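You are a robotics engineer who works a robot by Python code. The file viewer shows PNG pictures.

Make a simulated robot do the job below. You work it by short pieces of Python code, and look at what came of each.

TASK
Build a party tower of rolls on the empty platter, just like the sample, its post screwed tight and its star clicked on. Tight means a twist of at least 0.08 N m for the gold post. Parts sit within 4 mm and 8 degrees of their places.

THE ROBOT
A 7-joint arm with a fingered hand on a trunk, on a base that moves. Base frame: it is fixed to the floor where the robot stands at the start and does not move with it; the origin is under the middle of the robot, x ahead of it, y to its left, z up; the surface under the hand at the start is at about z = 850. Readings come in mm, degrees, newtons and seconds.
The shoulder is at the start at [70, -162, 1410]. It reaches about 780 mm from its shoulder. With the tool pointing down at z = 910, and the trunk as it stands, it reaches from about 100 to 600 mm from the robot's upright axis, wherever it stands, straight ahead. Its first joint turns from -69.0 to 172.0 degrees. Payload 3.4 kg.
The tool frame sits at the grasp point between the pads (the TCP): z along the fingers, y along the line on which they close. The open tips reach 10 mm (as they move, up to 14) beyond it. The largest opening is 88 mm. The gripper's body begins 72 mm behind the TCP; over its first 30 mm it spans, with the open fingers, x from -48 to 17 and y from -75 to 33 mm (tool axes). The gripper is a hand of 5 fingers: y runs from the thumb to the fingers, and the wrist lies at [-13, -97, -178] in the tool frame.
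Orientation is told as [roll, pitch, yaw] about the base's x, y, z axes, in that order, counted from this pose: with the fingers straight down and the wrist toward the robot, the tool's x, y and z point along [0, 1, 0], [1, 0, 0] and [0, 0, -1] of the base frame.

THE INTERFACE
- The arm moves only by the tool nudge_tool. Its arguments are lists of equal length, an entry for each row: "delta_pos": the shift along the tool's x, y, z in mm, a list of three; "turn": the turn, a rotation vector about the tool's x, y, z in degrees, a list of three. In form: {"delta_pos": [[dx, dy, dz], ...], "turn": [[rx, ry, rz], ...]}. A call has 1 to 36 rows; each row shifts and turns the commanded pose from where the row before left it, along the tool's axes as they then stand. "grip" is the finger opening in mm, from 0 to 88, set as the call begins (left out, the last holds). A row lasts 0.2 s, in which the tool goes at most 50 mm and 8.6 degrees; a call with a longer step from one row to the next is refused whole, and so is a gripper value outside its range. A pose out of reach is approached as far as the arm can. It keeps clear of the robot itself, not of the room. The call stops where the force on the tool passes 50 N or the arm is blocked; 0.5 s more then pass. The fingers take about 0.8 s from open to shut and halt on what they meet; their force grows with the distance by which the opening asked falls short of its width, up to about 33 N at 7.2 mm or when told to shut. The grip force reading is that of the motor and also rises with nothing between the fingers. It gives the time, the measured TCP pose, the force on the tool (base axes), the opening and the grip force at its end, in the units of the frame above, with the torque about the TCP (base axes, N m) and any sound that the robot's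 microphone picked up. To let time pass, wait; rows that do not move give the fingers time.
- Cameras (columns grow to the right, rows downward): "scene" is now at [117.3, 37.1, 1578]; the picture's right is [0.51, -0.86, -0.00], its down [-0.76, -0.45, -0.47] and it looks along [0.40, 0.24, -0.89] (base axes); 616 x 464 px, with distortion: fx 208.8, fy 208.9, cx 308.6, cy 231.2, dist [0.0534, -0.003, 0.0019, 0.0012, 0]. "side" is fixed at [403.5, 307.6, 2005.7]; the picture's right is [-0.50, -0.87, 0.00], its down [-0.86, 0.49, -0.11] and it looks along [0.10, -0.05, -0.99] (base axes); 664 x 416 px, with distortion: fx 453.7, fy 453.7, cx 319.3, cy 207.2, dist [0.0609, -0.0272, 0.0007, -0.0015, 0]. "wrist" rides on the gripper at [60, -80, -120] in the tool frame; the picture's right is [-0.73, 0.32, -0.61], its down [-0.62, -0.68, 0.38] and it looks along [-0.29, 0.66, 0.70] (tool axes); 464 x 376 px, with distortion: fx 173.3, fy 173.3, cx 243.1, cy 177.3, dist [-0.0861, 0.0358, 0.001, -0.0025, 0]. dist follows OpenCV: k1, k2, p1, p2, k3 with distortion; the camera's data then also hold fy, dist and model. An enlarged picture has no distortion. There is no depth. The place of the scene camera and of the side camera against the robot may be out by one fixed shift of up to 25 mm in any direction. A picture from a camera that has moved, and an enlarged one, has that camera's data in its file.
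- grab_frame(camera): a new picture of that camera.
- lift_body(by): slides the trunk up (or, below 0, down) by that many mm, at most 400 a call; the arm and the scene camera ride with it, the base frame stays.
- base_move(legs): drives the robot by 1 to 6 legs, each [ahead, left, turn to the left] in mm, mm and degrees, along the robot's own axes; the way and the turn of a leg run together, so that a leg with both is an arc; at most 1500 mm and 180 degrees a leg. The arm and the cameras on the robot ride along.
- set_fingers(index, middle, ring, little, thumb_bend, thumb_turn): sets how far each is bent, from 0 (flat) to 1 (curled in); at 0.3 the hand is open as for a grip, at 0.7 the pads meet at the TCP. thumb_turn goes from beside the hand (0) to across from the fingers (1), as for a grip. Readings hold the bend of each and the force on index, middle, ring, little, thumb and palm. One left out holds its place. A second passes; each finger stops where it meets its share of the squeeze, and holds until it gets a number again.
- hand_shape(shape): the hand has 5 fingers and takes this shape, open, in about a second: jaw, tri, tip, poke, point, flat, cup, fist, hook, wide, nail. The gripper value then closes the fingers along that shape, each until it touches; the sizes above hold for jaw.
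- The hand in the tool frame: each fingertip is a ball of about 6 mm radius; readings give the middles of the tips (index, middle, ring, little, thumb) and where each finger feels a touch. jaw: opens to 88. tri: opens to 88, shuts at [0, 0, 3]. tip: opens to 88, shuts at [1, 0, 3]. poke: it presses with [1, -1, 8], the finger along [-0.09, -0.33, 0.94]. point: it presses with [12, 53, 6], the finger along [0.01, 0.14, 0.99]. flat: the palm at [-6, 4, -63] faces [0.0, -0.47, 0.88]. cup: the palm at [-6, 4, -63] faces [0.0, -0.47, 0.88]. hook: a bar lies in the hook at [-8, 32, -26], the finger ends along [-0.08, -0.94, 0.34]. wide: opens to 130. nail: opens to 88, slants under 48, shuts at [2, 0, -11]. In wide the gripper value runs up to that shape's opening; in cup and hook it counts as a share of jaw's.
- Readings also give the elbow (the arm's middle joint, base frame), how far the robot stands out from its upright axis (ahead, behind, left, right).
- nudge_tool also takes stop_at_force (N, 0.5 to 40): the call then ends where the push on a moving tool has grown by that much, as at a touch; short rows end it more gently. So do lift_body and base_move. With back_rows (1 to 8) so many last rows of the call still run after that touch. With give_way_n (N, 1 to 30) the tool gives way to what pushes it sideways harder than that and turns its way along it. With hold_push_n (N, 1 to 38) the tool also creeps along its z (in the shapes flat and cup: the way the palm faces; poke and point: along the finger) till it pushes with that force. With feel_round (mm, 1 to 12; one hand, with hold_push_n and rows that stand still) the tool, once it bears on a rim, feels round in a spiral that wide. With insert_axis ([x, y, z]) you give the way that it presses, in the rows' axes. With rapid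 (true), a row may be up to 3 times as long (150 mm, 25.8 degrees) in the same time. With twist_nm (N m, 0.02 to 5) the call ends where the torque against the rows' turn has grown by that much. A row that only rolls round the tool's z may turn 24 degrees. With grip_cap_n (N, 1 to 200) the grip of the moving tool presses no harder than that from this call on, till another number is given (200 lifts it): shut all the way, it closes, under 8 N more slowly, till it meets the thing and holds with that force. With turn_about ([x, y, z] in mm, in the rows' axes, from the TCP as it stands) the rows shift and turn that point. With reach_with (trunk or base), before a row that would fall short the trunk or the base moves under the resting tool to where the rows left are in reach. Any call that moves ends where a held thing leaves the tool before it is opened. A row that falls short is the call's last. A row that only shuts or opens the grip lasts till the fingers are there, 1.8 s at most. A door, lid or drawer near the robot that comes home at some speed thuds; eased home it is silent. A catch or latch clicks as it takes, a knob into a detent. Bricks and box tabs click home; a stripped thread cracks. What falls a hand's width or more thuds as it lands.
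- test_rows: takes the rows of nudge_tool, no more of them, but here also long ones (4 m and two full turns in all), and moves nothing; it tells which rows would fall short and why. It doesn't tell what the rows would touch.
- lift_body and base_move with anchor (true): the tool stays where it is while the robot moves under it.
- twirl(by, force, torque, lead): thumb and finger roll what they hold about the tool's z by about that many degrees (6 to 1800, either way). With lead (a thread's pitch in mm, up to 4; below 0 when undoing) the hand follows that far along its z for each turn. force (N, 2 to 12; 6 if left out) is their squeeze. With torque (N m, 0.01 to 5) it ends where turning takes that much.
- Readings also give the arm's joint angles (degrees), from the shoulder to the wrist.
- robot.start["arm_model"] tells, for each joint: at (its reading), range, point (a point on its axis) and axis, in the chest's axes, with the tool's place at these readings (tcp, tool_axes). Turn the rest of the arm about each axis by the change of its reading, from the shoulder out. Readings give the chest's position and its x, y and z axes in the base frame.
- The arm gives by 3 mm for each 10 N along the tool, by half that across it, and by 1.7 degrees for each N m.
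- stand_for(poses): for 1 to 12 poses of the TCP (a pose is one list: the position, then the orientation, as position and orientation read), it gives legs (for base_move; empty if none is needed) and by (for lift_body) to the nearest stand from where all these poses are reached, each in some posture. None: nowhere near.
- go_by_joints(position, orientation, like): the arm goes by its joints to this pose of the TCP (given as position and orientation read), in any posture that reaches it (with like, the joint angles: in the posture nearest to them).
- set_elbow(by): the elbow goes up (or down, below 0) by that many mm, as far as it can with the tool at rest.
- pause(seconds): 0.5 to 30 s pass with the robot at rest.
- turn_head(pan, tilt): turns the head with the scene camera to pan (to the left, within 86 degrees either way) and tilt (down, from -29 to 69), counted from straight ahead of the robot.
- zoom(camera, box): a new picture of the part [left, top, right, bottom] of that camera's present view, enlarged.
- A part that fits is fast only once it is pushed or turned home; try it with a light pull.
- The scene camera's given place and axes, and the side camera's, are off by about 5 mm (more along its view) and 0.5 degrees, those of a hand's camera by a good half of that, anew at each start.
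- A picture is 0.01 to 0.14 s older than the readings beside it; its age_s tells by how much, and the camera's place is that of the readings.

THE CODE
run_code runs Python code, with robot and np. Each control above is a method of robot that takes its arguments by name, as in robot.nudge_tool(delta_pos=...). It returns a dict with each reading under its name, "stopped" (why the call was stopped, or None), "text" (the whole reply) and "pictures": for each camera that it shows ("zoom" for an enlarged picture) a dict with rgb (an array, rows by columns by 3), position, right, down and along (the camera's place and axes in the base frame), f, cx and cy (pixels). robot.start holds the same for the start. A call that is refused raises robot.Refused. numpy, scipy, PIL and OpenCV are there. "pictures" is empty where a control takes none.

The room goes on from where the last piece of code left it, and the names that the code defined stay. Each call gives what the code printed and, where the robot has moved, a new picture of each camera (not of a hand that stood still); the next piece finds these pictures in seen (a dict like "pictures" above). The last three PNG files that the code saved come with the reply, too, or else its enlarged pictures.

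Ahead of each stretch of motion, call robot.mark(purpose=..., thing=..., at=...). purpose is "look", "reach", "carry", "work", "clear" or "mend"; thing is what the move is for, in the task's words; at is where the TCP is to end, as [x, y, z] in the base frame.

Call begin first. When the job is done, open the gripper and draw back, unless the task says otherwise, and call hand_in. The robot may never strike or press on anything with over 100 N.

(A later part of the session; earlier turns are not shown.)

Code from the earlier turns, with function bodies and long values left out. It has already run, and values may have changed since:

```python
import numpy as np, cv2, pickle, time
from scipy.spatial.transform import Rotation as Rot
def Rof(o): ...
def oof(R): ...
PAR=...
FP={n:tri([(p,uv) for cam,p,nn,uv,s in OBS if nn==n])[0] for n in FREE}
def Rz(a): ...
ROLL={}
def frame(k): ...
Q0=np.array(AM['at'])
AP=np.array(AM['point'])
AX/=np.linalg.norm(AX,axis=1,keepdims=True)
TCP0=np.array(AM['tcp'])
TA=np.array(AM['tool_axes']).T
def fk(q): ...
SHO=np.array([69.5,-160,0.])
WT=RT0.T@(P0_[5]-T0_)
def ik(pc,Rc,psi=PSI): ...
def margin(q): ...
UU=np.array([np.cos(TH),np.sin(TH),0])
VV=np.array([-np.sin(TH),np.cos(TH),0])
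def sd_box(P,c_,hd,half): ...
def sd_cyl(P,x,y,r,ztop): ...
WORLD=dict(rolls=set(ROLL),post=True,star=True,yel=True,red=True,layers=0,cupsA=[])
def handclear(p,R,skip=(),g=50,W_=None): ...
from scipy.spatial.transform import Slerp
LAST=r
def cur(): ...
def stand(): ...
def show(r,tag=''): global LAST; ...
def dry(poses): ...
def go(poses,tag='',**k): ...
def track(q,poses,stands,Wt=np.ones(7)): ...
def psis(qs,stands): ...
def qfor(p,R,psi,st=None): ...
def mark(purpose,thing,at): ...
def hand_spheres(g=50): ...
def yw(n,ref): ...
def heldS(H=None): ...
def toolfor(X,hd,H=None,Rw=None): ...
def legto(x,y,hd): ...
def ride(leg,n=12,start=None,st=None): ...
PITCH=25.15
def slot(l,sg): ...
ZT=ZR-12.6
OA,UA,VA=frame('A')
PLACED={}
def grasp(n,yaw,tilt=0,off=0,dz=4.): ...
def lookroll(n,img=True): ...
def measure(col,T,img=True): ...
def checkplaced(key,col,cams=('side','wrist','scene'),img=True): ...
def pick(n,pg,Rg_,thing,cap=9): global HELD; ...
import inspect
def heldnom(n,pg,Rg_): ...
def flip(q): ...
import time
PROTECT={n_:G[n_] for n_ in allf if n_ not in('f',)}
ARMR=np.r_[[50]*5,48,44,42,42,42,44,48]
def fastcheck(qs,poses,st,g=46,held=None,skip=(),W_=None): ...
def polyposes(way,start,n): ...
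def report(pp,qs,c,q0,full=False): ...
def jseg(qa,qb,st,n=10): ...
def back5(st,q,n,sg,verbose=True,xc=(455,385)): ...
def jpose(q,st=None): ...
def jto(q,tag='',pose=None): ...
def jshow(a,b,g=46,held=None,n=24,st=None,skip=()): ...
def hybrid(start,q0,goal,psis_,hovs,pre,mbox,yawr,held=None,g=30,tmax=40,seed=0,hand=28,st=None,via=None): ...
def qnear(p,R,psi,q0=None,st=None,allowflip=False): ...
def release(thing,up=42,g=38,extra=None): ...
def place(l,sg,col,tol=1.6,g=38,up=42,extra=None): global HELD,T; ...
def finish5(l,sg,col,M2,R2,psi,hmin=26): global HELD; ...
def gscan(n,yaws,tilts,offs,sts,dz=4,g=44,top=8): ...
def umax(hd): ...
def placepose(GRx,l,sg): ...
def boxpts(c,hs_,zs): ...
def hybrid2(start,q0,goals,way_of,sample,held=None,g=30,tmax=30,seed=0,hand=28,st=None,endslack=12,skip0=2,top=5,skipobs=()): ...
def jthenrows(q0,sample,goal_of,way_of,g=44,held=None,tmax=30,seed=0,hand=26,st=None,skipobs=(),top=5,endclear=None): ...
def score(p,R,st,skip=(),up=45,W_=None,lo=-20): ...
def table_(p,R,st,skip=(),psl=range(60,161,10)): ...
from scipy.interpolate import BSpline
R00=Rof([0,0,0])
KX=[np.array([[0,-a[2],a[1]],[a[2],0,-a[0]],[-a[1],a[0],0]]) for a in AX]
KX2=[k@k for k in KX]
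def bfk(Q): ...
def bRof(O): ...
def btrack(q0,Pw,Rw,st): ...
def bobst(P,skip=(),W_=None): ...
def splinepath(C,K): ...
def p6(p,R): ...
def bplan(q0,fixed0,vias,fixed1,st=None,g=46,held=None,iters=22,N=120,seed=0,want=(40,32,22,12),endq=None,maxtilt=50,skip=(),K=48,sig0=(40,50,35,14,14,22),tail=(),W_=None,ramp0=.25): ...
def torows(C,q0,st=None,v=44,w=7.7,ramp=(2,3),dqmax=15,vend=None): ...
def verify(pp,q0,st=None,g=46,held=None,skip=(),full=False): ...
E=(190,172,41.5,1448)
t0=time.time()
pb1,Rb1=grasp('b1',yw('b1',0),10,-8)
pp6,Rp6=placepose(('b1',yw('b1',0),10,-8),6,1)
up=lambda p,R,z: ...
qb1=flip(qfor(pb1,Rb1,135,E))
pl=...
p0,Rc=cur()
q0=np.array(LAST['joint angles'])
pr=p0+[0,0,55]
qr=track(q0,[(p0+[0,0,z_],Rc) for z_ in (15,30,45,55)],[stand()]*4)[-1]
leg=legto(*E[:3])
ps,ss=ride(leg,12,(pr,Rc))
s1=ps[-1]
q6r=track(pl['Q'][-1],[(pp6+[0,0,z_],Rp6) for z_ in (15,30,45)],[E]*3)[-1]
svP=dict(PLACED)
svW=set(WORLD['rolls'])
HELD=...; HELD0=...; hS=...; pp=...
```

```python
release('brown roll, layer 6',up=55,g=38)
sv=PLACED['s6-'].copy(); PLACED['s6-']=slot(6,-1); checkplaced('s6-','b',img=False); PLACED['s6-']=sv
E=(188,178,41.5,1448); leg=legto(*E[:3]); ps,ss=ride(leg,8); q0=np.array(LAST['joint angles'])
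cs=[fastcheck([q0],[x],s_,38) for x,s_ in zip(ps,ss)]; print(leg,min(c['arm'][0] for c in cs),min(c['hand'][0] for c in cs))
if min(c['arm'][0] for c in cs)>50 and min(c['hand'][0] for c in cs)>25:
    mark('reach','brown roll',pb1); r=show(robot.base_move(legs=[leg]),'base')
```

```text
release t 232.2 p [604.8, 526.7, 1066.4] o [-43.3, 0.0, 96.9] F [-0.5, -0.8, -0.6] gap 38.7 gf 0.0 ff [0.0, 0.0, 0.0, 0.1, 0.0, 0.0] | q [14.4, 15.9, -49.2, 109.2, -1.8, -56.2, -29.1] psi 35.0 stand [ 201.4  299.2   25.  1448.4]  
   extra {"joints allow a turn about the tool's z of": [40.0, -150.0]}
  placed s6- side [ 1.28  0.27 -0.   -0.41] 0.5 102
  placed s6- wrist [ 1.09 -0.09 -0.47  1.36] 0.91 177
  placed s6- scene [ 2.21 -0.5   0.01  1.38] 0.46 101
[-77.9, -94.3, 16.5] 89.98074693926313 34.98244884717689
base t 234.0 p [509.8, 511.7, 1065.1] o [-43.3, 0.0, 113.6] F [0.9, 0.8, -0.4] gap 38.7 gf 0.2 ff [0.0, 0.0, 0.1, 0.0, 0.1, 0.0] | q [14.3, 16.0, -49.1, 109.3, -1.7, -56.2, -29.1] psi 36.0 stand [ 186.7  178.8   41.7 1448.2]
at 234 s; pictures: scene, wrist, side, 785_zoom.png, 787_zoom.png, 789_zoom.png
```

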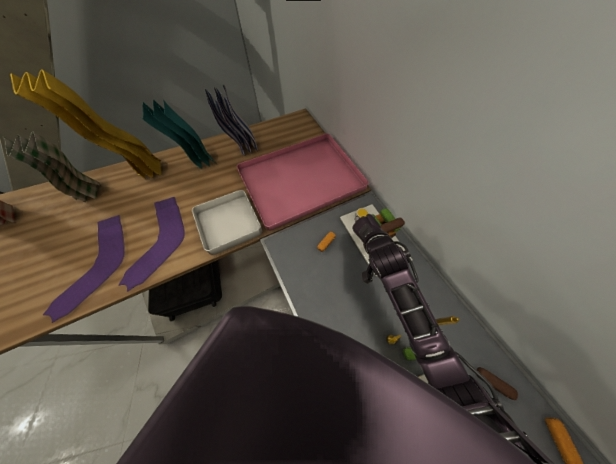

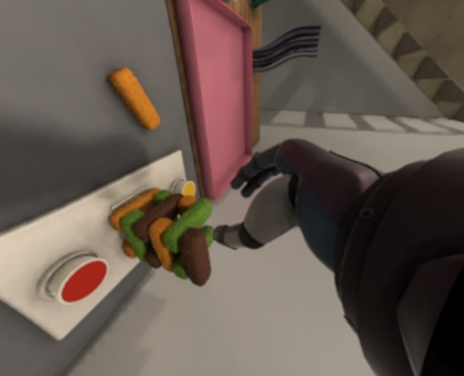

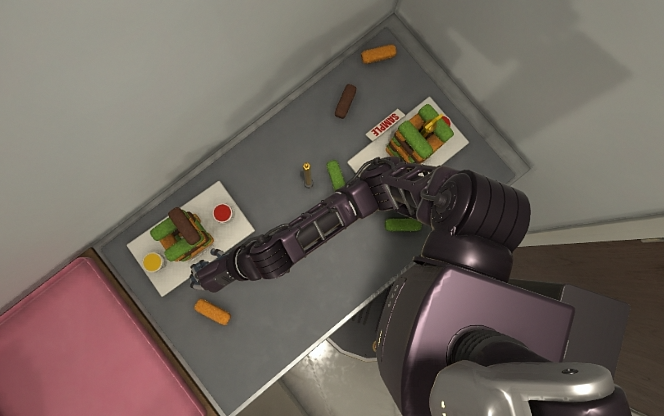

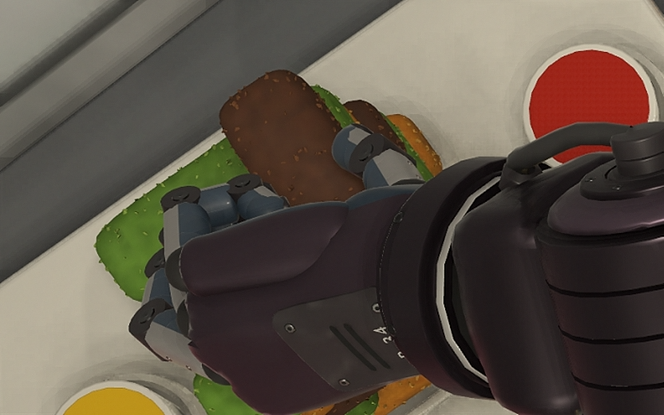

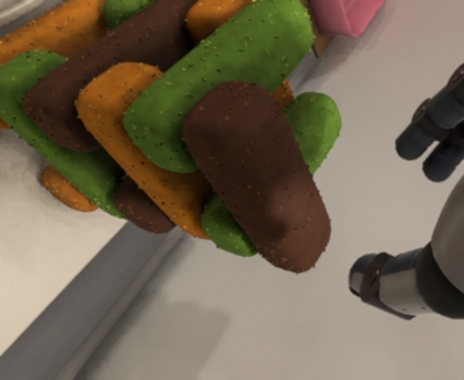

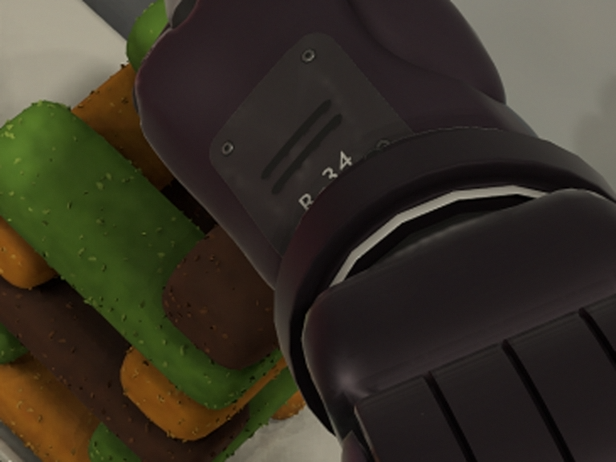

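```python
sv=PLACED['s6-'].copy(); PLACED['s6-']=slot(6,-1); checkplaced('s6-','b',cams=('side',),img=False); PLACED['s6-']=sv
q0=np.array(LAST['joint angles']); p0,Rc=cur(); GR=('b1',yw('b1',0),10,-5); pg,Rg_=grasp(*GR); lookroll('b1',False)
def robust_(pp,q0,g=46,held=None,skip=(),d=5):
    p,R=jpose(q0); ps=psis([q0],[0])[0]
    for dd in (-d,d):
        a=qfor(p,R,ps+dd); a=min((a,flip(a)),key=lambda x:np.abs(x-q0).sum()); print('  psi%+d'%dd,end=' '); verify(pp,a,None,g,held,skip)
best=None
for seed in (0,1,2):
    pl=bplan(q0,[p6(p0,Rc)],[[610,458,1110,-37,-5,134],[681,251,1080,-3,-22,82]],[up(pg,Rg_,110),up(pg,Rg_,70),up(pg,Rg_,38)],None,46,None,skip=('b1',),tail=[up(pg,Rg_,19),up(pg,Rg_,0)],seed=seed,want=(52,42,22,14),sig0=(30,35,25,10,10,15))
    if best is None or pl['J']<best['J']: best=pl
pp=torows(best['C'],q0); qs,c=verify(pp,q0,None,46,None,('b1',),True); robust_(pp+[(pg+[0,0,19],Rg_),(pg,Rg_)],q0,skip=('b1','table'))
```

```text
placed s6- side [ 1.29 -0.28 -0.02  0.11] 0.49 217
   b1 side [-0.21 -0.08  0.09] 0.97
wrist no view 1309 is not a number from 0 to 464
J 35.6 vias [[599.0, 503.0, 1141.0, -50.0, -17.0, 134.0], [718.0, 271.0, 1116.0, -6.0, -33.0, 85.0]] qend [ 21.  61. -95.  50.  54.  27.  50.]
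J 36.1 vias [[602.0, 470.0, 1131.0, -44.0, -12.0, 136.0], [692.0, 230.0, 1090.0, -8.0, -27.0, 86.0]] qend [ 21.  61. -95.  50.  54.  27.  49.]
J 36.3 vias [[625.0, 459.0, 1136.0, -43.0, -10.0, 130.0], [670.0, 242.0, 1070.0, -11.0, -25.0, 93.0]] qend [ 20.  61. -93.  50.  52.  26.  50.]
19 rows len 644 arm 42 sstar 2 hand 42 table 18 self 64 joint 28 dq 14 q6 2 qend [ 20.  70. -90.  64.  56.  21.  44.]
0 [ 518.  510. 1072.] [-44.  -2. 115.] [ 15.  19. -49. 110.   2. -53. -30.] 81 sstar 61 s6- 64
1 [ 538.  505. 1087.] [-44.  -5. 119.] [ 17.  25. -48. 111.  10. -47. -32.] 61 sstar 65 s6- 74
2 [ 571.  487. 1106.] [-43. -11. 121.] [ 20.  34. -47. 112.  24. -37. -34.] 42 sstar 80 s6- 90
3 [ 601.  459. 1118.] [-40. -16. 120.] [ 22.  43. -46. 112.  36. -30. -34.] 48 sstar 74 post 103
4 [ 626.  426. 1122.] [-35. -19. 116.] [ 21.  51. -46. 112.  46. -23. -33.] 69 sstar 53 post 114
5 [ 648.  390. 1121.] [-30. -22. 109.] [ 20.  58. -45. 111.  55. -18. -31.] 94 post 46 post 122
6 [ 666.  352. 1115.] [-24. -23. 102.] [ 17.  65. -46. 110.  62. -12. -30.] 101 post 49 post 125
7 [ 680.  316. 1107.] [-18. -24.  95.] [ 16.  71. -49. 109.  69.  -6. -28.] 112 post 58 post 126
8 [ 691.  282. 1098.] [-13. -23.  88.] [ 22.  76. -61. 107.  76.   2. -27.] 112 wallB 68 wallB 128
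9 [ 701.  245. 1086.] [ -9. -22.  80.] [ 25.  80. -69. 105.  73.   7. -16.] 109 wallR 62 wallB 128
10 [ 709.  209. 1073.] [ -5. -20.  73.] [ 24.  83. -71. 103.  73.  10.  -9.] 102 wallR 59 wallB 128
11 [ 715.  174. 1057.] [ -1. -17.  65.] [ 22.  85. -73. 100.  74.  13.  -4.] 98 wallR 57 wallB 127
12 [ 719.  141. 1041.] [  2. -14.  59.] [ 21.  85. -75.  97.  75.  14.   1.] 93 sstar 56 wallB 126
13 [ 721.  110. 1022.] [  5. -10.  52.] [ 19.  85. -77.  93.  74.  14.   8.] 88 sstar 54 wallB 126
14 [ 722.   80. 1001.] [ 7. -6. 46.] [ 19.  84. -79.  89.  71.  14.  17.] 82 sstar 53 wallB 126
15 [723.  51. 974.] [ 9. -2. 40.] [ 19.  81. -83.  81.  65.  15.  30.] 76 sample 54 wallB 126
16 [723.  38. 945.] [10. -0. 38.] [ 20.  77. -87.  73.  59.  17.  39.] 62 sample 47 sample 125
17 [723.  36. 924.] [10. -0. 37.] [ 20.  73. -89.  67.  57.  20.  42.] 55 sample 45 sample 125
18 [723.  36. 914.] [10.  0. 37.] [ 20.  70. -90.  64.  56.  21.  44.] 52 sample 42 table 124
  psi-5 21 rows len 682 arm -10 sstar 20 hand 45 sample 17 self 60 joint 28 dq 23 q6 3 qend [-10.  48. -14.  50. 126. -27. -71.]
  psi+5 21 rows len 682 arm 36 sstar 20 hand 45 sample 17 self 68 joint 28 dq 14 q6 1 qend [ 17.  61. -87.  50.  46.  25.  53.]
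at 234 s; pictures: 793_zoom.png, 795_zoom.png
```

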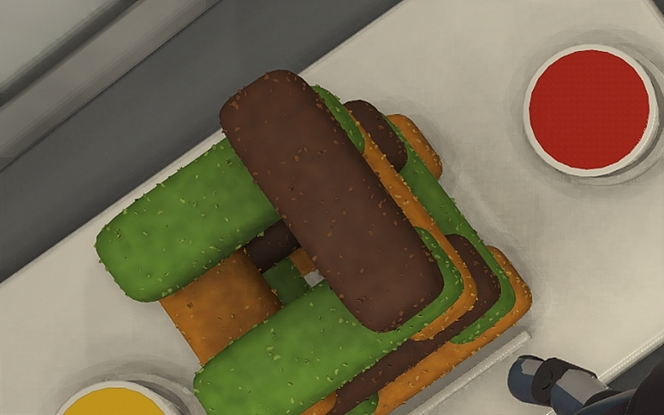

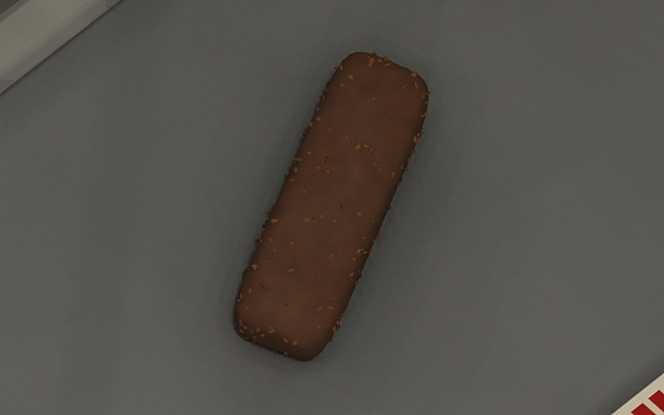

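```python
_src=inspect.getsource(bplan).replace('def bplan(q0,','def bplan(q0s,').replace("    def ev(V):\n","    def ev(V):\n        Rs_=[ev1(V,q_) for q_ in q0s]; Js=np.array([r_[0] for r_ in Rs_]); return Js.max(0)*.7+Js[0]*.3,Rs_[0][1],Rs_[0][2]\n    def ev1(V,q0):\n")
exec(_src)
def qspread(q0,d=7,st=None):
    q0=np.array(q0,float); p,R=jpose(q0,st); ps=np.arange(-40,200,1.); s_=ik(*fk(q0)[:2],np.radians(ps)); k=np.linalg.norm(s_[1]-fk(q0)[2][3],axis=1).argmin(); out=[q0]
    for dd in (-d,d): a=s_[0][int(np.clip(k+dd,0,len(ps)-1))]; out.append(min((a,flip(a)),key=lambda x:np.abs(x-q0).sum()))
    return out
def robust_(pp,q0,g=46,held=None,skip=(),ds=(4,8),st=None):
    for d in ds:
        for a,sg_ in zip(qspread(q0,d,st)[1:],(-d,d)): print('  psi%+d'%sg_,end=' '); verify(pp,a,st,g,held,skip)
t0=time.time()
pl=bplan(qspread(q0,8),[p6(p0,Rc)],[[599,490,1141,-48,-20,130],[700,260,1100,-12,-33,80]],[up(pg,Rg_,110),up(pg,Rg_,70),up(pg,Rg_,38)],None,46,None,skip=('b1',),tail=[up(pg,Rg_,19),up(pg,Rg_,0)],seed=0,want=(48,40,22,14),sig0=(30,35,25,10,10,15),maxtilt=55)
print(time.time()-t0)
pp=torows(pl['C'],q0); qs,c=verify(pp,q0,None,46,None,('b1',),True); robust_(pp+[(pg+[0,0,19],Rg_),(pg,Rg_)],q0,skip=('b1','table'),ds=(4,8,12))
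```

```text
J 38.1 vias [[597.0, 508.0, 1119.0, -54.0, -16.0, 136.0], [704.0, 328.0, 1125.0, -7.0, -30.0, 88.0]] qend [ 13.  61. -78.  50.  37.  23.  58.]
23.18807053565979
19 rows len 640 arm 44 sstar 2 hand 42 table 18 self 64 joint 28 dq 15 q6 1 qend [  9.  70. -72.  64.  41.  17.  53.]
0 [ 518.  511. 1070.] [-44.  -1. 116.] [ 15.  18. -49. 109.   2. -53. -30.] 81 sstar 60 s6- 64
1 [ 536.  508. 1080.] [-45.  -5. 119.] [ 17.  24. -48. 110.   9. -46. -32.] 63 sstar 58 s6- 73
2 [ 571.  493. 1097.] [-45. -10. 123.] [ 21.  34. -48. 109.  23. -34. -34.] 44 sstar 71 s6- 89
3 [ 603.  467. 1108.] [-41. -15. 121.] [ 23.  42. -49. 109.  36. -27. -34.] 52 sstar 71 post 102
4 [ 629.  435. 1113.] [-36. -19. 116.] [ 24.  50. -49. 109.  45. -22. -33.] 70 sstar 50 post 112
5 [ 648.  404. 1112.] [-30. -20. 109.] [ 22.  55. -48. 109.  52. -19. -30.] 87 sstar 43 post 119
6 [ 663.  372. 1109.] [-24. -21. 102.] [ 20.  60. -46. 109.  57. -17. -26.] 95 post 46 post 124
7 [ 676.  339. 1104.] [-18. -22.  95.] [ 16.  65. -45. 109.  61. -14. -22.] 103 post 51 post 125
8 [ 687.  304. 1095.] [-13. -21.  87.] [ 12.  69. -43. 108.  64. -11. -18.] 109 wallB 60 post 124
9 [ 696.  268. 1085.] [ -8. -20.  80.] [  6.  73. -41. 107.  65.  -7. -13.] 110 wallB 62 wallB 124
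10 [ 704.  231. 1072.] [ -4. -18.  72.] [ -1.  76. -37. 105.  66.  -4.  -7.] 101 wallR 59 wallB 123
11 [ 710.  193. 1056.] [ -0. -15.  65.] [ -8.  79. -34. 102.  68.  -1.  -3.] 93 wallR 57 wallB 122
12 [ 714.  156. 1039.] [  3. -12.  58.] [-12.  81. -35.  99.  71.   3.   1.] 89 wallR 56 wallB 122
13 [ 718.  119. 1020.] [ 5. -8. 52.] [-10.  82. -42.  95.  69.   6.  10.] 88 sstar 54 wallB 123
14 [720.  83. 998.] [ 7. -5. 45.] [ -5.  82. -51.  89.  62.   9.  24.] 80 sstar 54 wallB 123
15 [722.  54. 973.] [ 9. -2. 40.] [  1.  80. -61.  82.  53.  11.  39.] 74 sstar 54 wallB 123
16 [723.  38. 946.] [10. -0. 38.] [  6.  76. -68.  74.  46.  14.  48.] 62 sample 47 sample 122
17 [723.  36. 924.] [10. -0. 37.] [  8.  72. -71.  67.  43.  16.  51.] 55 sample 45 sample 121
18 [723.  36. 914.] [10.  0. 37.] [  9.  70. -72.  64.  41.  17.  53.] 52 sample 42 table 120
  psi-4 21 rows len 678 arm 33 sstar 20 hand 43 post 5 self 61 joint 28 dq 15 q6 1 qend [ 13.  61. -79.  50.  38.  23.  57.]
  psi+4 21 rows len 678 arm 32 sstar 20 hand 43 post 5 self 67 joint 28 dq 14 q6 1 qend [ 12.  61. -76.  50.  36.  23.  58.]
  psi-8 21 rows len 678 arm 33 sstar 20 hand 43 post 5 self 58 joint 28 dq 17 q6 3 qend [ 13.  61. -79.  50.  38.  23.  57.]
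  psi+8 21 rows len 678 arm 31 sstar 20 hand 43 post 5 self 70 joint 29 dq 14 q6 0 qend [ 11.  61. -75.  50.  34.  23.  59.]
  psi-12 21 rows len 678 arm -22 sstar 20 hand 43 post 5 self 54 joint 28 dq 17 q6 8 qend [-11.  44.  -2.  50. 111. -31. -65.]
  psi+12 21 rows len 678 arm 31 sstar 20 hand 43 post 5 self 72 joint 28 dq 13 q6 0 qend [ 11.  61. -74.  50.  32.  22.  60.]
at 234 s; pictures: none, as the robot has not moved
```

```python
C=pl['C'].copy(); C[-3:]=[up(pg,Rg_,118),up(pg,Rg_,85),up(pg,Rg_,60)]
pp=torows(C,q0); qs,c=verify(pp,q0,None,46,None,('b1',)); robust_(pp,q0,skip=('b1','table'),ds=(8,12))
if dry(pp+[(pg,Rg_)]):
    mark('reach','brown roll',pg); r=go(pp,'hover',grip=46); o=lookroll('b1')
    q0=np.array(LAST['joint angles']); verify([(pg+[0,0,z_],Rg_) for z_ in (45,30,15,0)],q0,None,46,None,('b1','table'))
```

```text
19 rows len 625 arm 45 sstar 2 hand 44 post 5 self 64 joint 28 dq 14 q6 1 qend [  5.  74. -66.  71.  41.  14.  52.]
  psi-8 19 rows len 625 arm 35 sstar 3 hand 44 post 5 self 58 joint 28 dq 16 q6 3 qend [  7.  74. -69.  71.  44.  15.  50.]
  psi+8 19 rows len 625 arm 56 sstar 2 hand 44 post 5 self 70 joint 28 dq 13 q6 1 qend [  3.  74. -64.  71.  38.  14.  54.]
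  psi-12 19 rows len 625 arm 25 sstar 18 hand 44 post 5 self 54 joint 28 dq 16 q6 7 qend [-25.  55.  -3.  71. 108. -24. -45.]
  psi+12 19 rows len 625 arm 58 sample 18 hand 44 post 5 self 72 joint 28 dq 13 q6 1 qend [  2.  74. -62.  71.  37.  14.  55.]
every row is in reach
hover t 238.2 p [723.3, 36.9, 936.8] o [9.8, 0.1, 37.2] F [0.9, -0.5, 0.5] gap 45.1 gf 0.1 ff [0.1, 0.0, 0.1, 0.0, 0.0, 0.1] | q [0.8, 74.3, -61.2, 72.4, 40.1, 12.9, 51.7] psi 121.0 stand [ 188.5  178.4   41.7 1447.2]  
   extra {"joints allow a turn about the tool's z of": [0.0, -50.0]}
   b1 side [-0.2  -0.08  0.1 ] 0.97
   b1 wrist [ 0.8  -0.72  0.12] 0.7
4 rows len 45 arm 31 sstar 3 hand 45 sample 0 self 116 joint 49 dq 6 q6 15 qend [  9.  61. -72.  51.  32.  22.  60.]
at 238 s; pictures: scene, wrist, side, a.png, b.png
```

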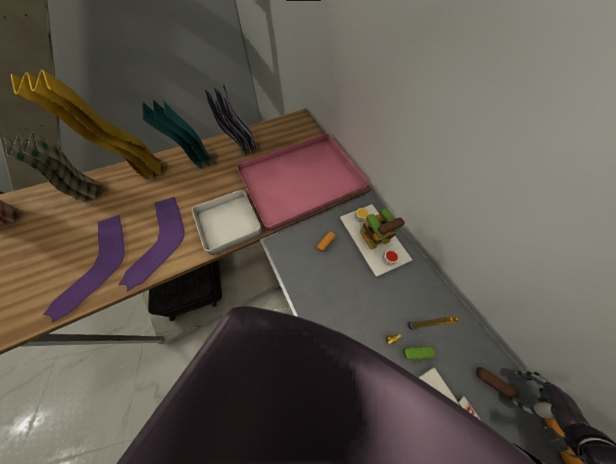

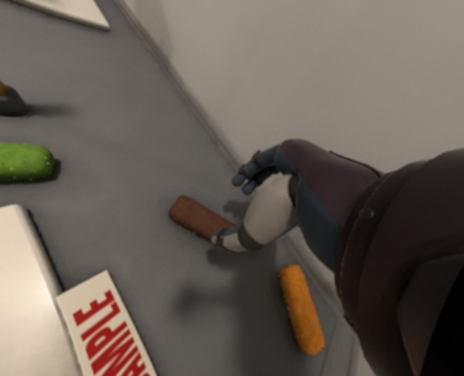

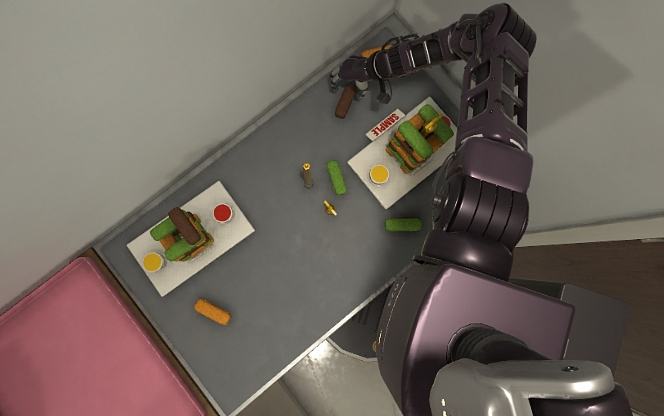

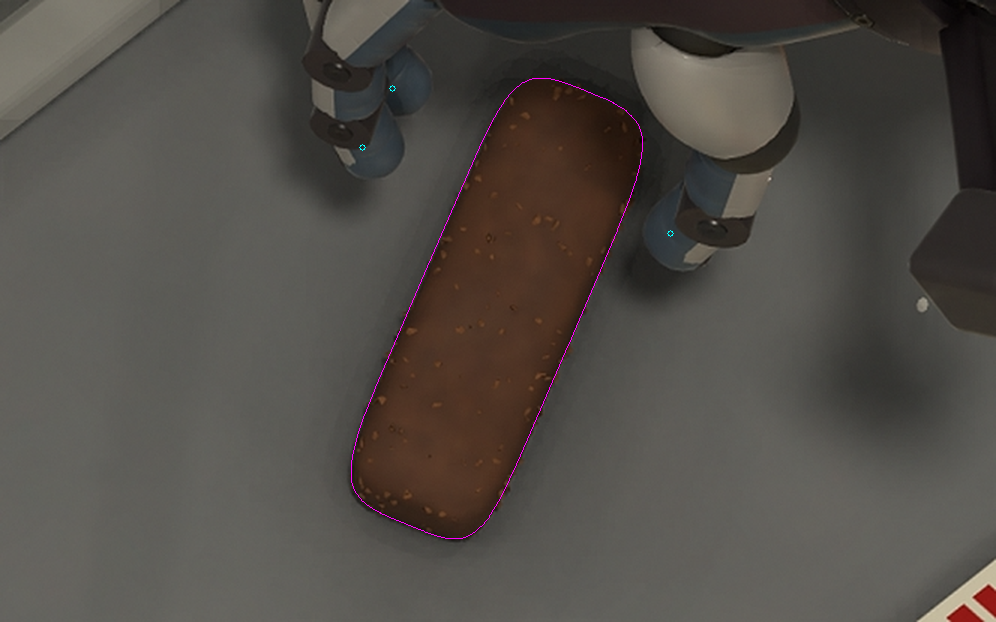

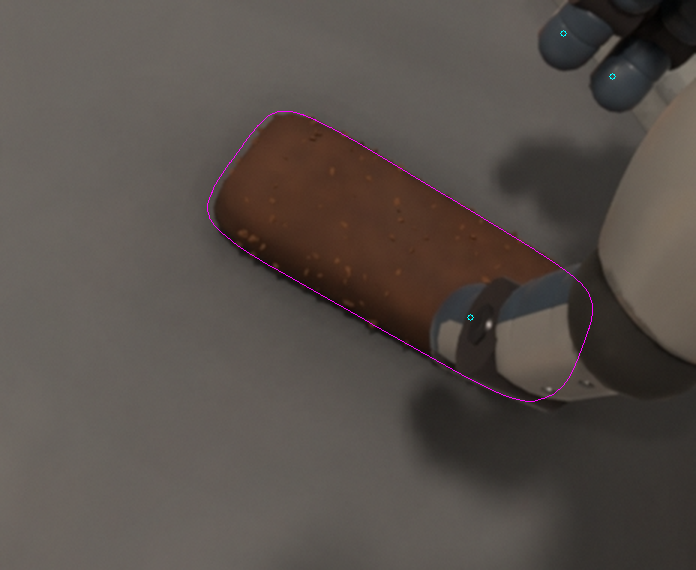

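```python
ok=pick('b1',pg,Rg_,'brown roll'); print(ok)
if ok:
    T=slot(6,1); tp_,tR=toolfor(T[:3],T[3]+180); p0,Rc=cur(); q0=np.array(LAST['joint angles']); print(np.round(tp_),oof(tR),HELD[0])
    pl=bplan(qspread(q0,7),[p6(p0,Rc),up(p0,Rc,40),up(p0,Rc,85)],[[707,259,1020,3,2,65],[644,428,1080,11,1,85]],[up(tp_,tR,80),up(tp_,tR,42),up(tp_,tR,15)],None,30,heldS(),tail=[up(tp_,tR,7),up(tp_,tR,0)],want=(40,38,22,14),sig0=(30,35,25,10,10,15),skip=('table',))
    pp=torows(pl['C'],q0); qs,c=verify(pp,q0,None,30,heldS(),('table',),True); robust_(pp+[(tp_,tR)],q0,30,heldS(),('table',),ds=(6,12))
```

```text
down t 241.1 p [722.4, 33.6, 875.4] o [10.1, 0.0, 37.1] F [0.2, -0.2, 1.0] gap 45.1 gf 0.1 ff [0.1, 0.0, 0.0, 0.0, 0.0, 0.0] | q [9.2, 61.5, -71.3, 51.2, 31.7, 21.7, 59.8] psi 123.0 stand [ 188.4  178.6   41.7 1447.2]  
   extra {"joints allow a turn about the tool's z of": [20.0, -20.0]}
   b1 side [-0.08 -0.17  0.25] 0.76
   b1 wrist [0.55 0.66 2.27] 0.56
close t 242.9 p [722.4, 33.6, 875.3] o [10.1, -0.1, 37.1] F [0.2, -0.2, 0.4] gap 26.2 gf 9.0 ff [3.9, 4.0, 0.0, 0.1, 7.8, 0.1] | q [9.1, 61.5, -71.3, 51.3, 31.7, 21.6, 59.7] psi 123.0 stand [ 188.5  178.5   41.7 1447.2]  
   extra {'mean force': [-0.14, 0.02, 0.02], 'touch': [[6.6, 16.0, 3.6], [-6.5, 15.8, 3.1], None, None, [-0.6, -15.3, 1.7]], "joints allow a turn about the tool's z of": [20.0, -20.0]}
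   b1 side [-0.33 -0.45 -0.03] 0.68
   b1 wrist [-0.33  0.03  0.34] 0.58
True
[ 611.  584. 1012.] [10.1  -0.1  98.04] [5.52 0.7  4.57]
J 33.0 vias [[690.0, 310.0, 1025.0, 4.0, 5.0, 52.0], [656.0, 407.0, 1053.0, 16.0, 5.0, 72.0]] qend [ 56.   2. -59.  26.  87. -50. -51.]
19 rows len 659 arm 35 sstar 0 hand 11 s5- 18 self 40 joint 27 dq 13 q6 1 qend [ 56.   6. -61.  34.  85. -51. -45.]
0 [722.  34. 887.] [10. -0. 37.] [  8.  64. -70.  55.  33.  20.  59.] 35 sstar 44 sample 117
1 [722.  36. 912.] [10. -0. 37.] [  5.  69. -66.  65.  36.  16.  56.] 50 sstar 44 sample 119
2 [720.  57. 947.] [10.  0. 38.] [  1.  75. -59.  77.  40.   8.  50.] 63 sstar 48 sample 121
3 [715.  94. 966.] [ 9.  1. 40.] [ -1.  76. -52.  86.  41.  -1.  47.] 74 sstar 55 wallB 122
4 [711. 133. 980.] [ 8.  2. 43.] [  3.  75. -51.  92.  41. -10.  46.] 83 sstar 53 wallB 123
5 [705. 173. 992.] [ 7.  2. 45.] [  9.  73. -52.  96.  42. -19.  43.] 93 sstar 51 wallB 124
6 [ 700.  212. 1002.] [ 7.  3. 48.] [ 15.  70. -53.  99.  43. -26.  39.] 102 wallB 43 post 125
7 [ 694.  252. 1012.] [ 7.  4. 51.] [ 21.  65. -54. 100.  45. -33.  35.] 89 post 39 post 126
8 [ 687.  292. 1022.] [ 7.  4. 54.] [ 27.  61. -56.  99.  48. -39.  31.] 86 post 44 wallB 124
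9 [ 679.  332. 1032.] [ 9.  5. 59.] [ 32.  56. -58.  97.  53. -43.  25.] 79 wallB 43 wallB 119
10 [ 668.  371. 1042.] [11.  5. 65.] [ 37.  51. -59.  94.  60. -45.  17.] 68 wallB 44 wallB 112
11 [ 657.  410. 1052.] [13.  4. 72.] [ 42.  45. -61.  89.  66. -48.   9.] 58 wallB 47 wallB 105
12 [ 646.  449. 1061.] [13.  4. 78.] [ 46.  39. -62.  83.  70. -50.   1.] 50 wallB 51 wallB 96
13 [ 635.  488. 1070.] [13.  3. 84.] [ 50.  32. -63.  77.  74. -52.  -6.] 46 wallB 35 s6- 86
14 [ 625.  528. 1075.] [12.  2. 90.] [ 53.  25. -63.  68.  77. -54. -15.] 43 wallB 34 s6- 73
15 [ 615.  568. 1073.] [11.  0. 96.] [ 56.  16. -63.  55.  80. -54. -26.] 40 wallB 40 s6- 58
16 [ 611.  583. 1055.] [10. -0. 98.] [ 57.  10. -62.  45.  83. -53. -35.] 39 wallB 31 s6- 48
17 [ 611.  584. 1036.] [10. -0. 98.] [ 56.   7. -61.  38.  84. -51. -42.] 39 wallB 19 s6- 43
18 [ 611.  584. 1027.] [10. -0. 98.] [ 56.   6. -61.  34.  85. -51. -45.] 39 wallB 11 s5- 40
  psi-6 20 rows len 674 arm 31 sstar 0 hand -4 s5- 19 self 35 joint 24 dq 13 q6 1 qend [ 58.   3. -69.  26.  97. -48. -52.]
  psi+6 20 rows len 674 arm 39 wallB 19 hand -4 s5- 19 self 33 joint 22 dq 19 q6 2 qend [ 55.   1. -50.  26.  79. -52. -52.]
  psi-12 20 rows len 674 arm 27 sstar 0 hand -4 s5- 19 self 36 joint 24 dq 18 q6 1 qend [ 60.   4. -79.  26. 108. -45. -52.]
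  psi+12 20 rows len 674 arm 39 wallB 19 hand -4 s5- 19 self 32 joint 17 dq 53 q6 10 qend [ 54.   0. -44.  26.  73. -54. -52.]
at 243 s; pictures: scene, wrist, side, 808_zoom.png, 811_zoom.png, 813_zoom.png
```

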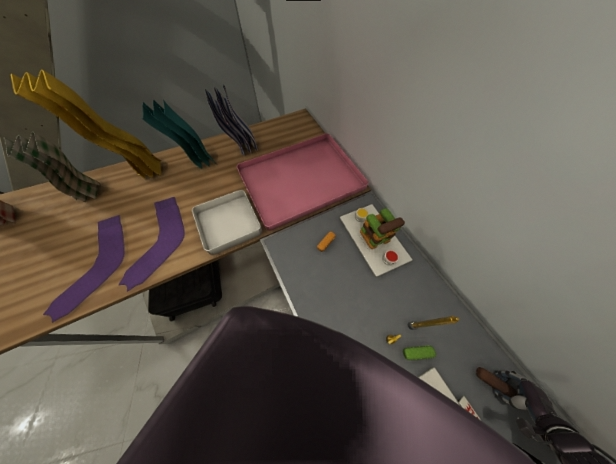

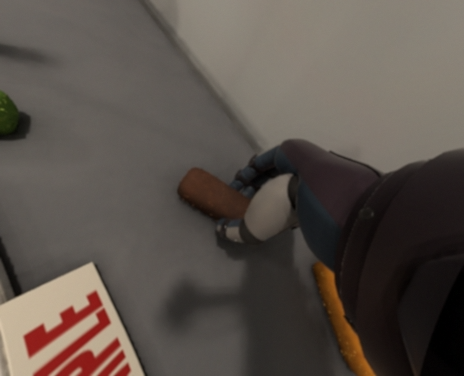

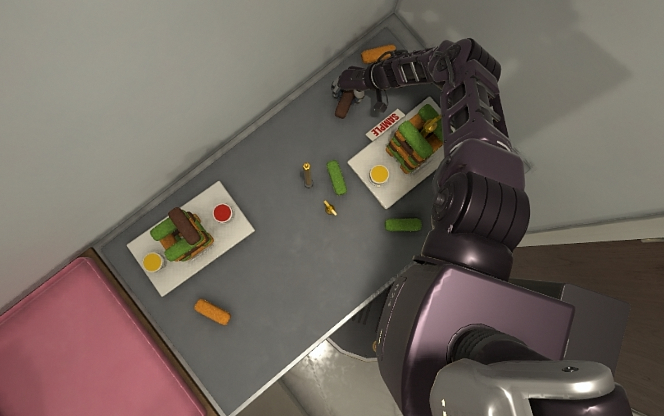

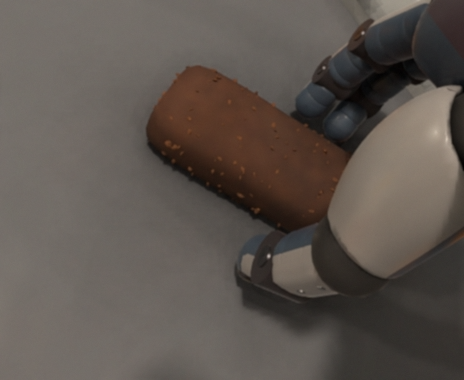

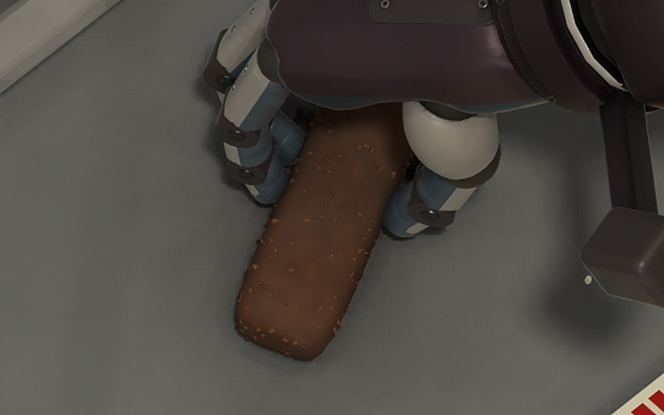

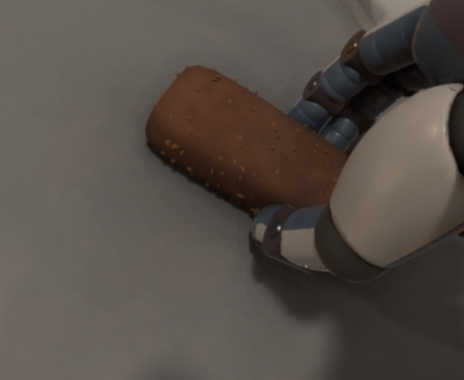

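```python
if dry(pp+[(tp_,tR)]):
    mark('carry','brown roll, layer 6',tp_); r=go(pp,'carry'); HELD=measure('b',T)
```

```text
every row is in reach
carry t 247.9 p [612.5, 586.6, 1027.1] o [9.9, -0.2, 98.1] F [-0.2, -0.4, -0.7] gap 26.3 gf 8.7 ff [3.7, 4.4, 0.0, 0.1, 8.1, 0.1] | q [55.4, 5.4, -58.1, 34.1, 82.7, -51.5, -44.7] psi 58.0 stand [ 188.5  180.8   41.7 1448.9]  
   extra {'touch': [[7.5, 15.9, 3.1], [-8.1, 15.8, 2.0], None, None, [-1.4, -15.0, 1.3]], "joints allow a turn about the tool's z of": [100.0, 0.0]}
  fit [-2.7   0.76 -0.55 -1.55  0.7   1.9 ] wrist off [-0.01  0.87 -0.15] [('wrist', 0.84), ('side', 0.53), ('scene', 0.62)] 
  err u,v,z [ 4.59  0.99 14.44] angles [-1.64  0.93  1.94]
at 248 s; pictures: scene, wrist, side, a.png, b.png, c.png
```

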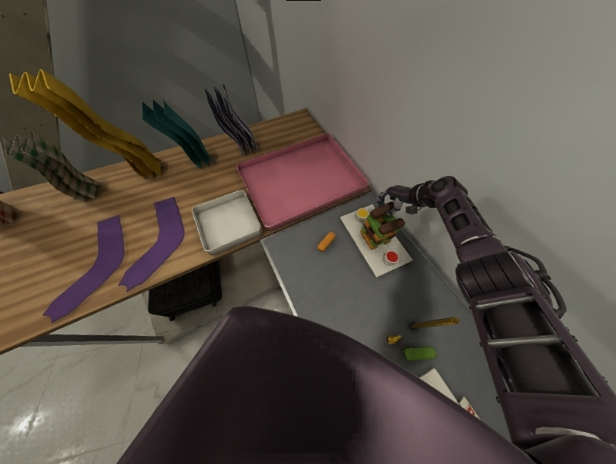

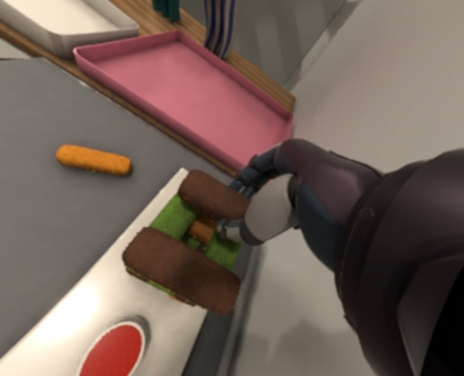

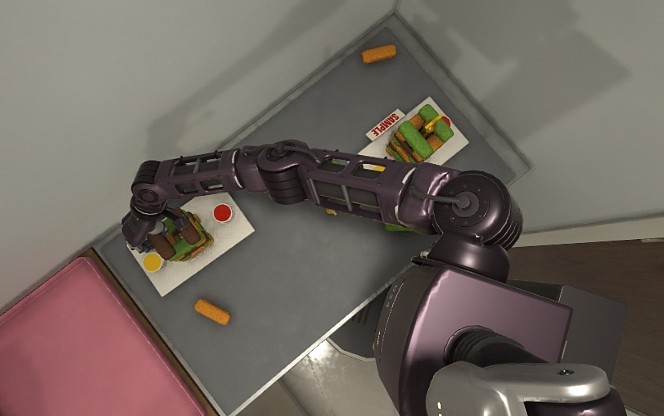

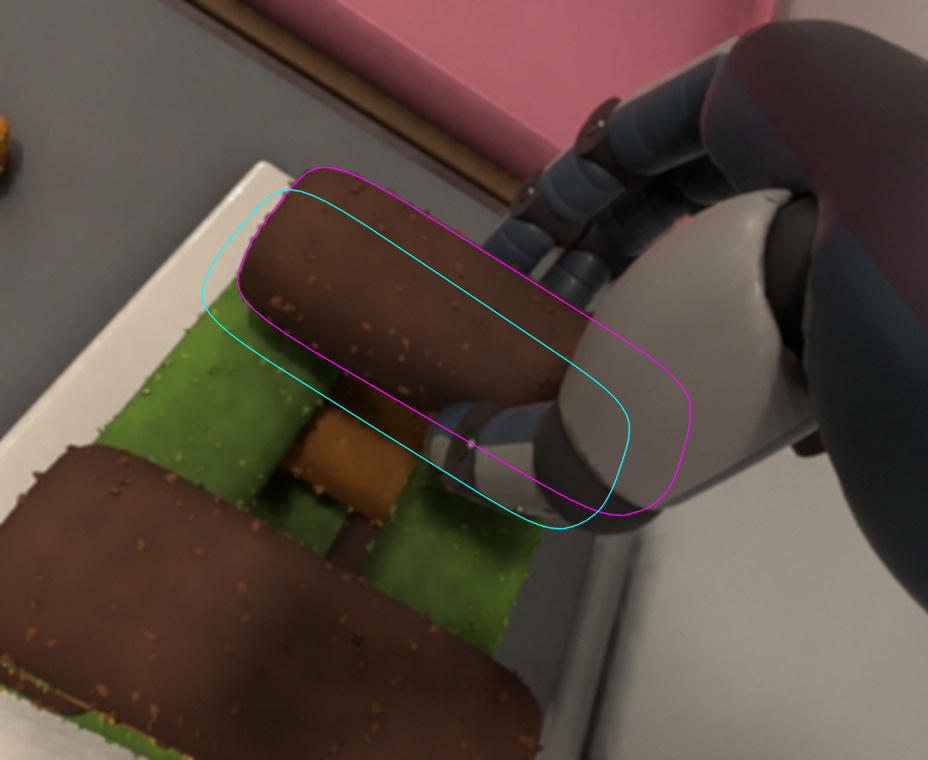

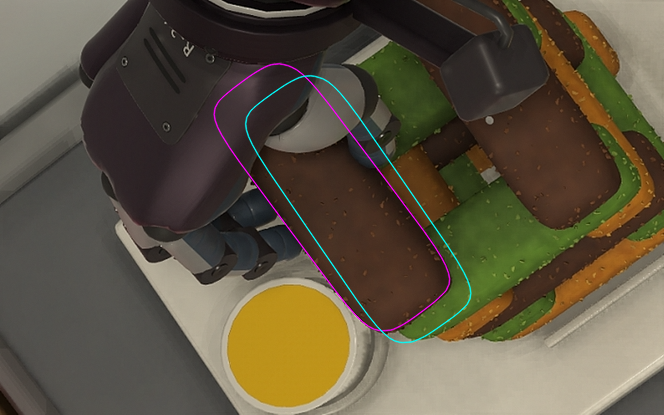

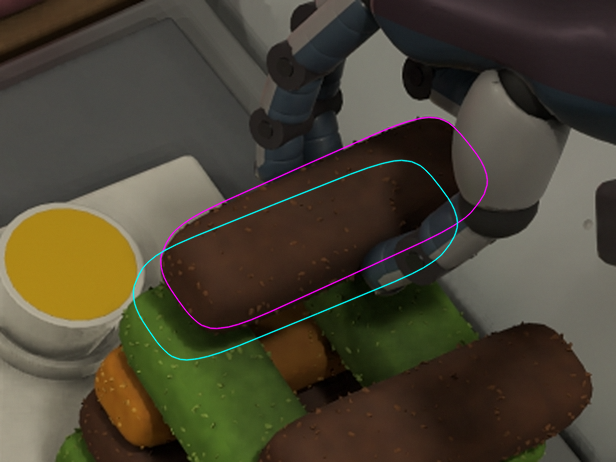

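```python
def halve(full=False):
    global HELD
    p0,Rc=cur(); t,Q=HELD; Rw=Rc@Q; a_=Rot.from_matrix(Rw).as_euler('xyz',degrees=True); da=(a_[2]-T[3]+90)%180-90
    sh=lambda v:np.sign(v)*max(abs(v)*.4,abs(v)-1.2)
    HELD=(t,Rc.T@Rot.from_euler('xyz',[sh(a_[0]),sh(a_[1]),a_[2]-da+(da*.85 if full else sh(da))],degrees=True).as_matrix())
PROTECT['halve']=halve
halve(True); ok=place(6,1,'b',up=45,g=37,tol=1.7); print(ok)
```

```text
set t 250.3 p [608.1, 584.5, 1012.6] o [10.6, 0.3, 96.2] F [0.7, 0.7, 1.1] gap 26.3 gf 8.5 ff [3.8, 4.4, 0.1, 0.0, 7.8, 0.0] | q [54.2, 4.5, -57.9, 32.4, 82.1, -49.9, -44.2] psi 54.0 stand [ 188.3  180.8   41.7 1448.9] STOP: stopped in row 5: the force on the tool changed by as much as was asked; the commanded pose now lies on the row's line, as far along as the tool got
   extra {'touch': [[7.5, 16.4, 2.9], [-8.0, 16.4, 2.9], None, None, [-1.2, -15.7, 2.4]], "joints allow a turn about the tool's z of": [100.0, 0.0], 'stopped in row 5': "the force on the tool changed by as much as was asked; the commanded pose now lies on the row's line, as far along as the tool got"}
  fit [ 0.31 -0.23 -0.25 -0.1  -0.36  0.36] wrist off [-0.71  1.86 -0.01] [('wrist', 0.8), ('side', 0.48), ('scene', 0.64)] 
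  err u,v,z [-0.38 -0.33 -0.25] angles [-0.25 -0.68  0.11]
release t 253.4 p [605.7, 585.1, 1058.9] o [10.7, 0.8, 96.2] F [0.2, 0.3, -1.1] gap 36.6 gf 0.1 ff [0.0, 0.0, 0.0, 0.0, 0.0, 0.1] | q [55.5, 10.4, -59.8, 48.0, 77.5, -54.3, -30.5] psi 56.0 stand [ 188.4  180.7   41.7 1448.9]  
   extra {"joints allow a turn about the tool's z of": [110.0, -10.0]}
  placed s6+ side [-0.35 -1.04 -0.02 -0.37] 0.56 147
  placed s6+ wrist [-0.95 -0.38 -0.12  0.51] 0.52 160
  placed s6+ scene [-0.   -1.54 -0.03  0.28] 0.55 183
True
at 253 s; pictures: scene, wrist, side, a.png, b.png
```

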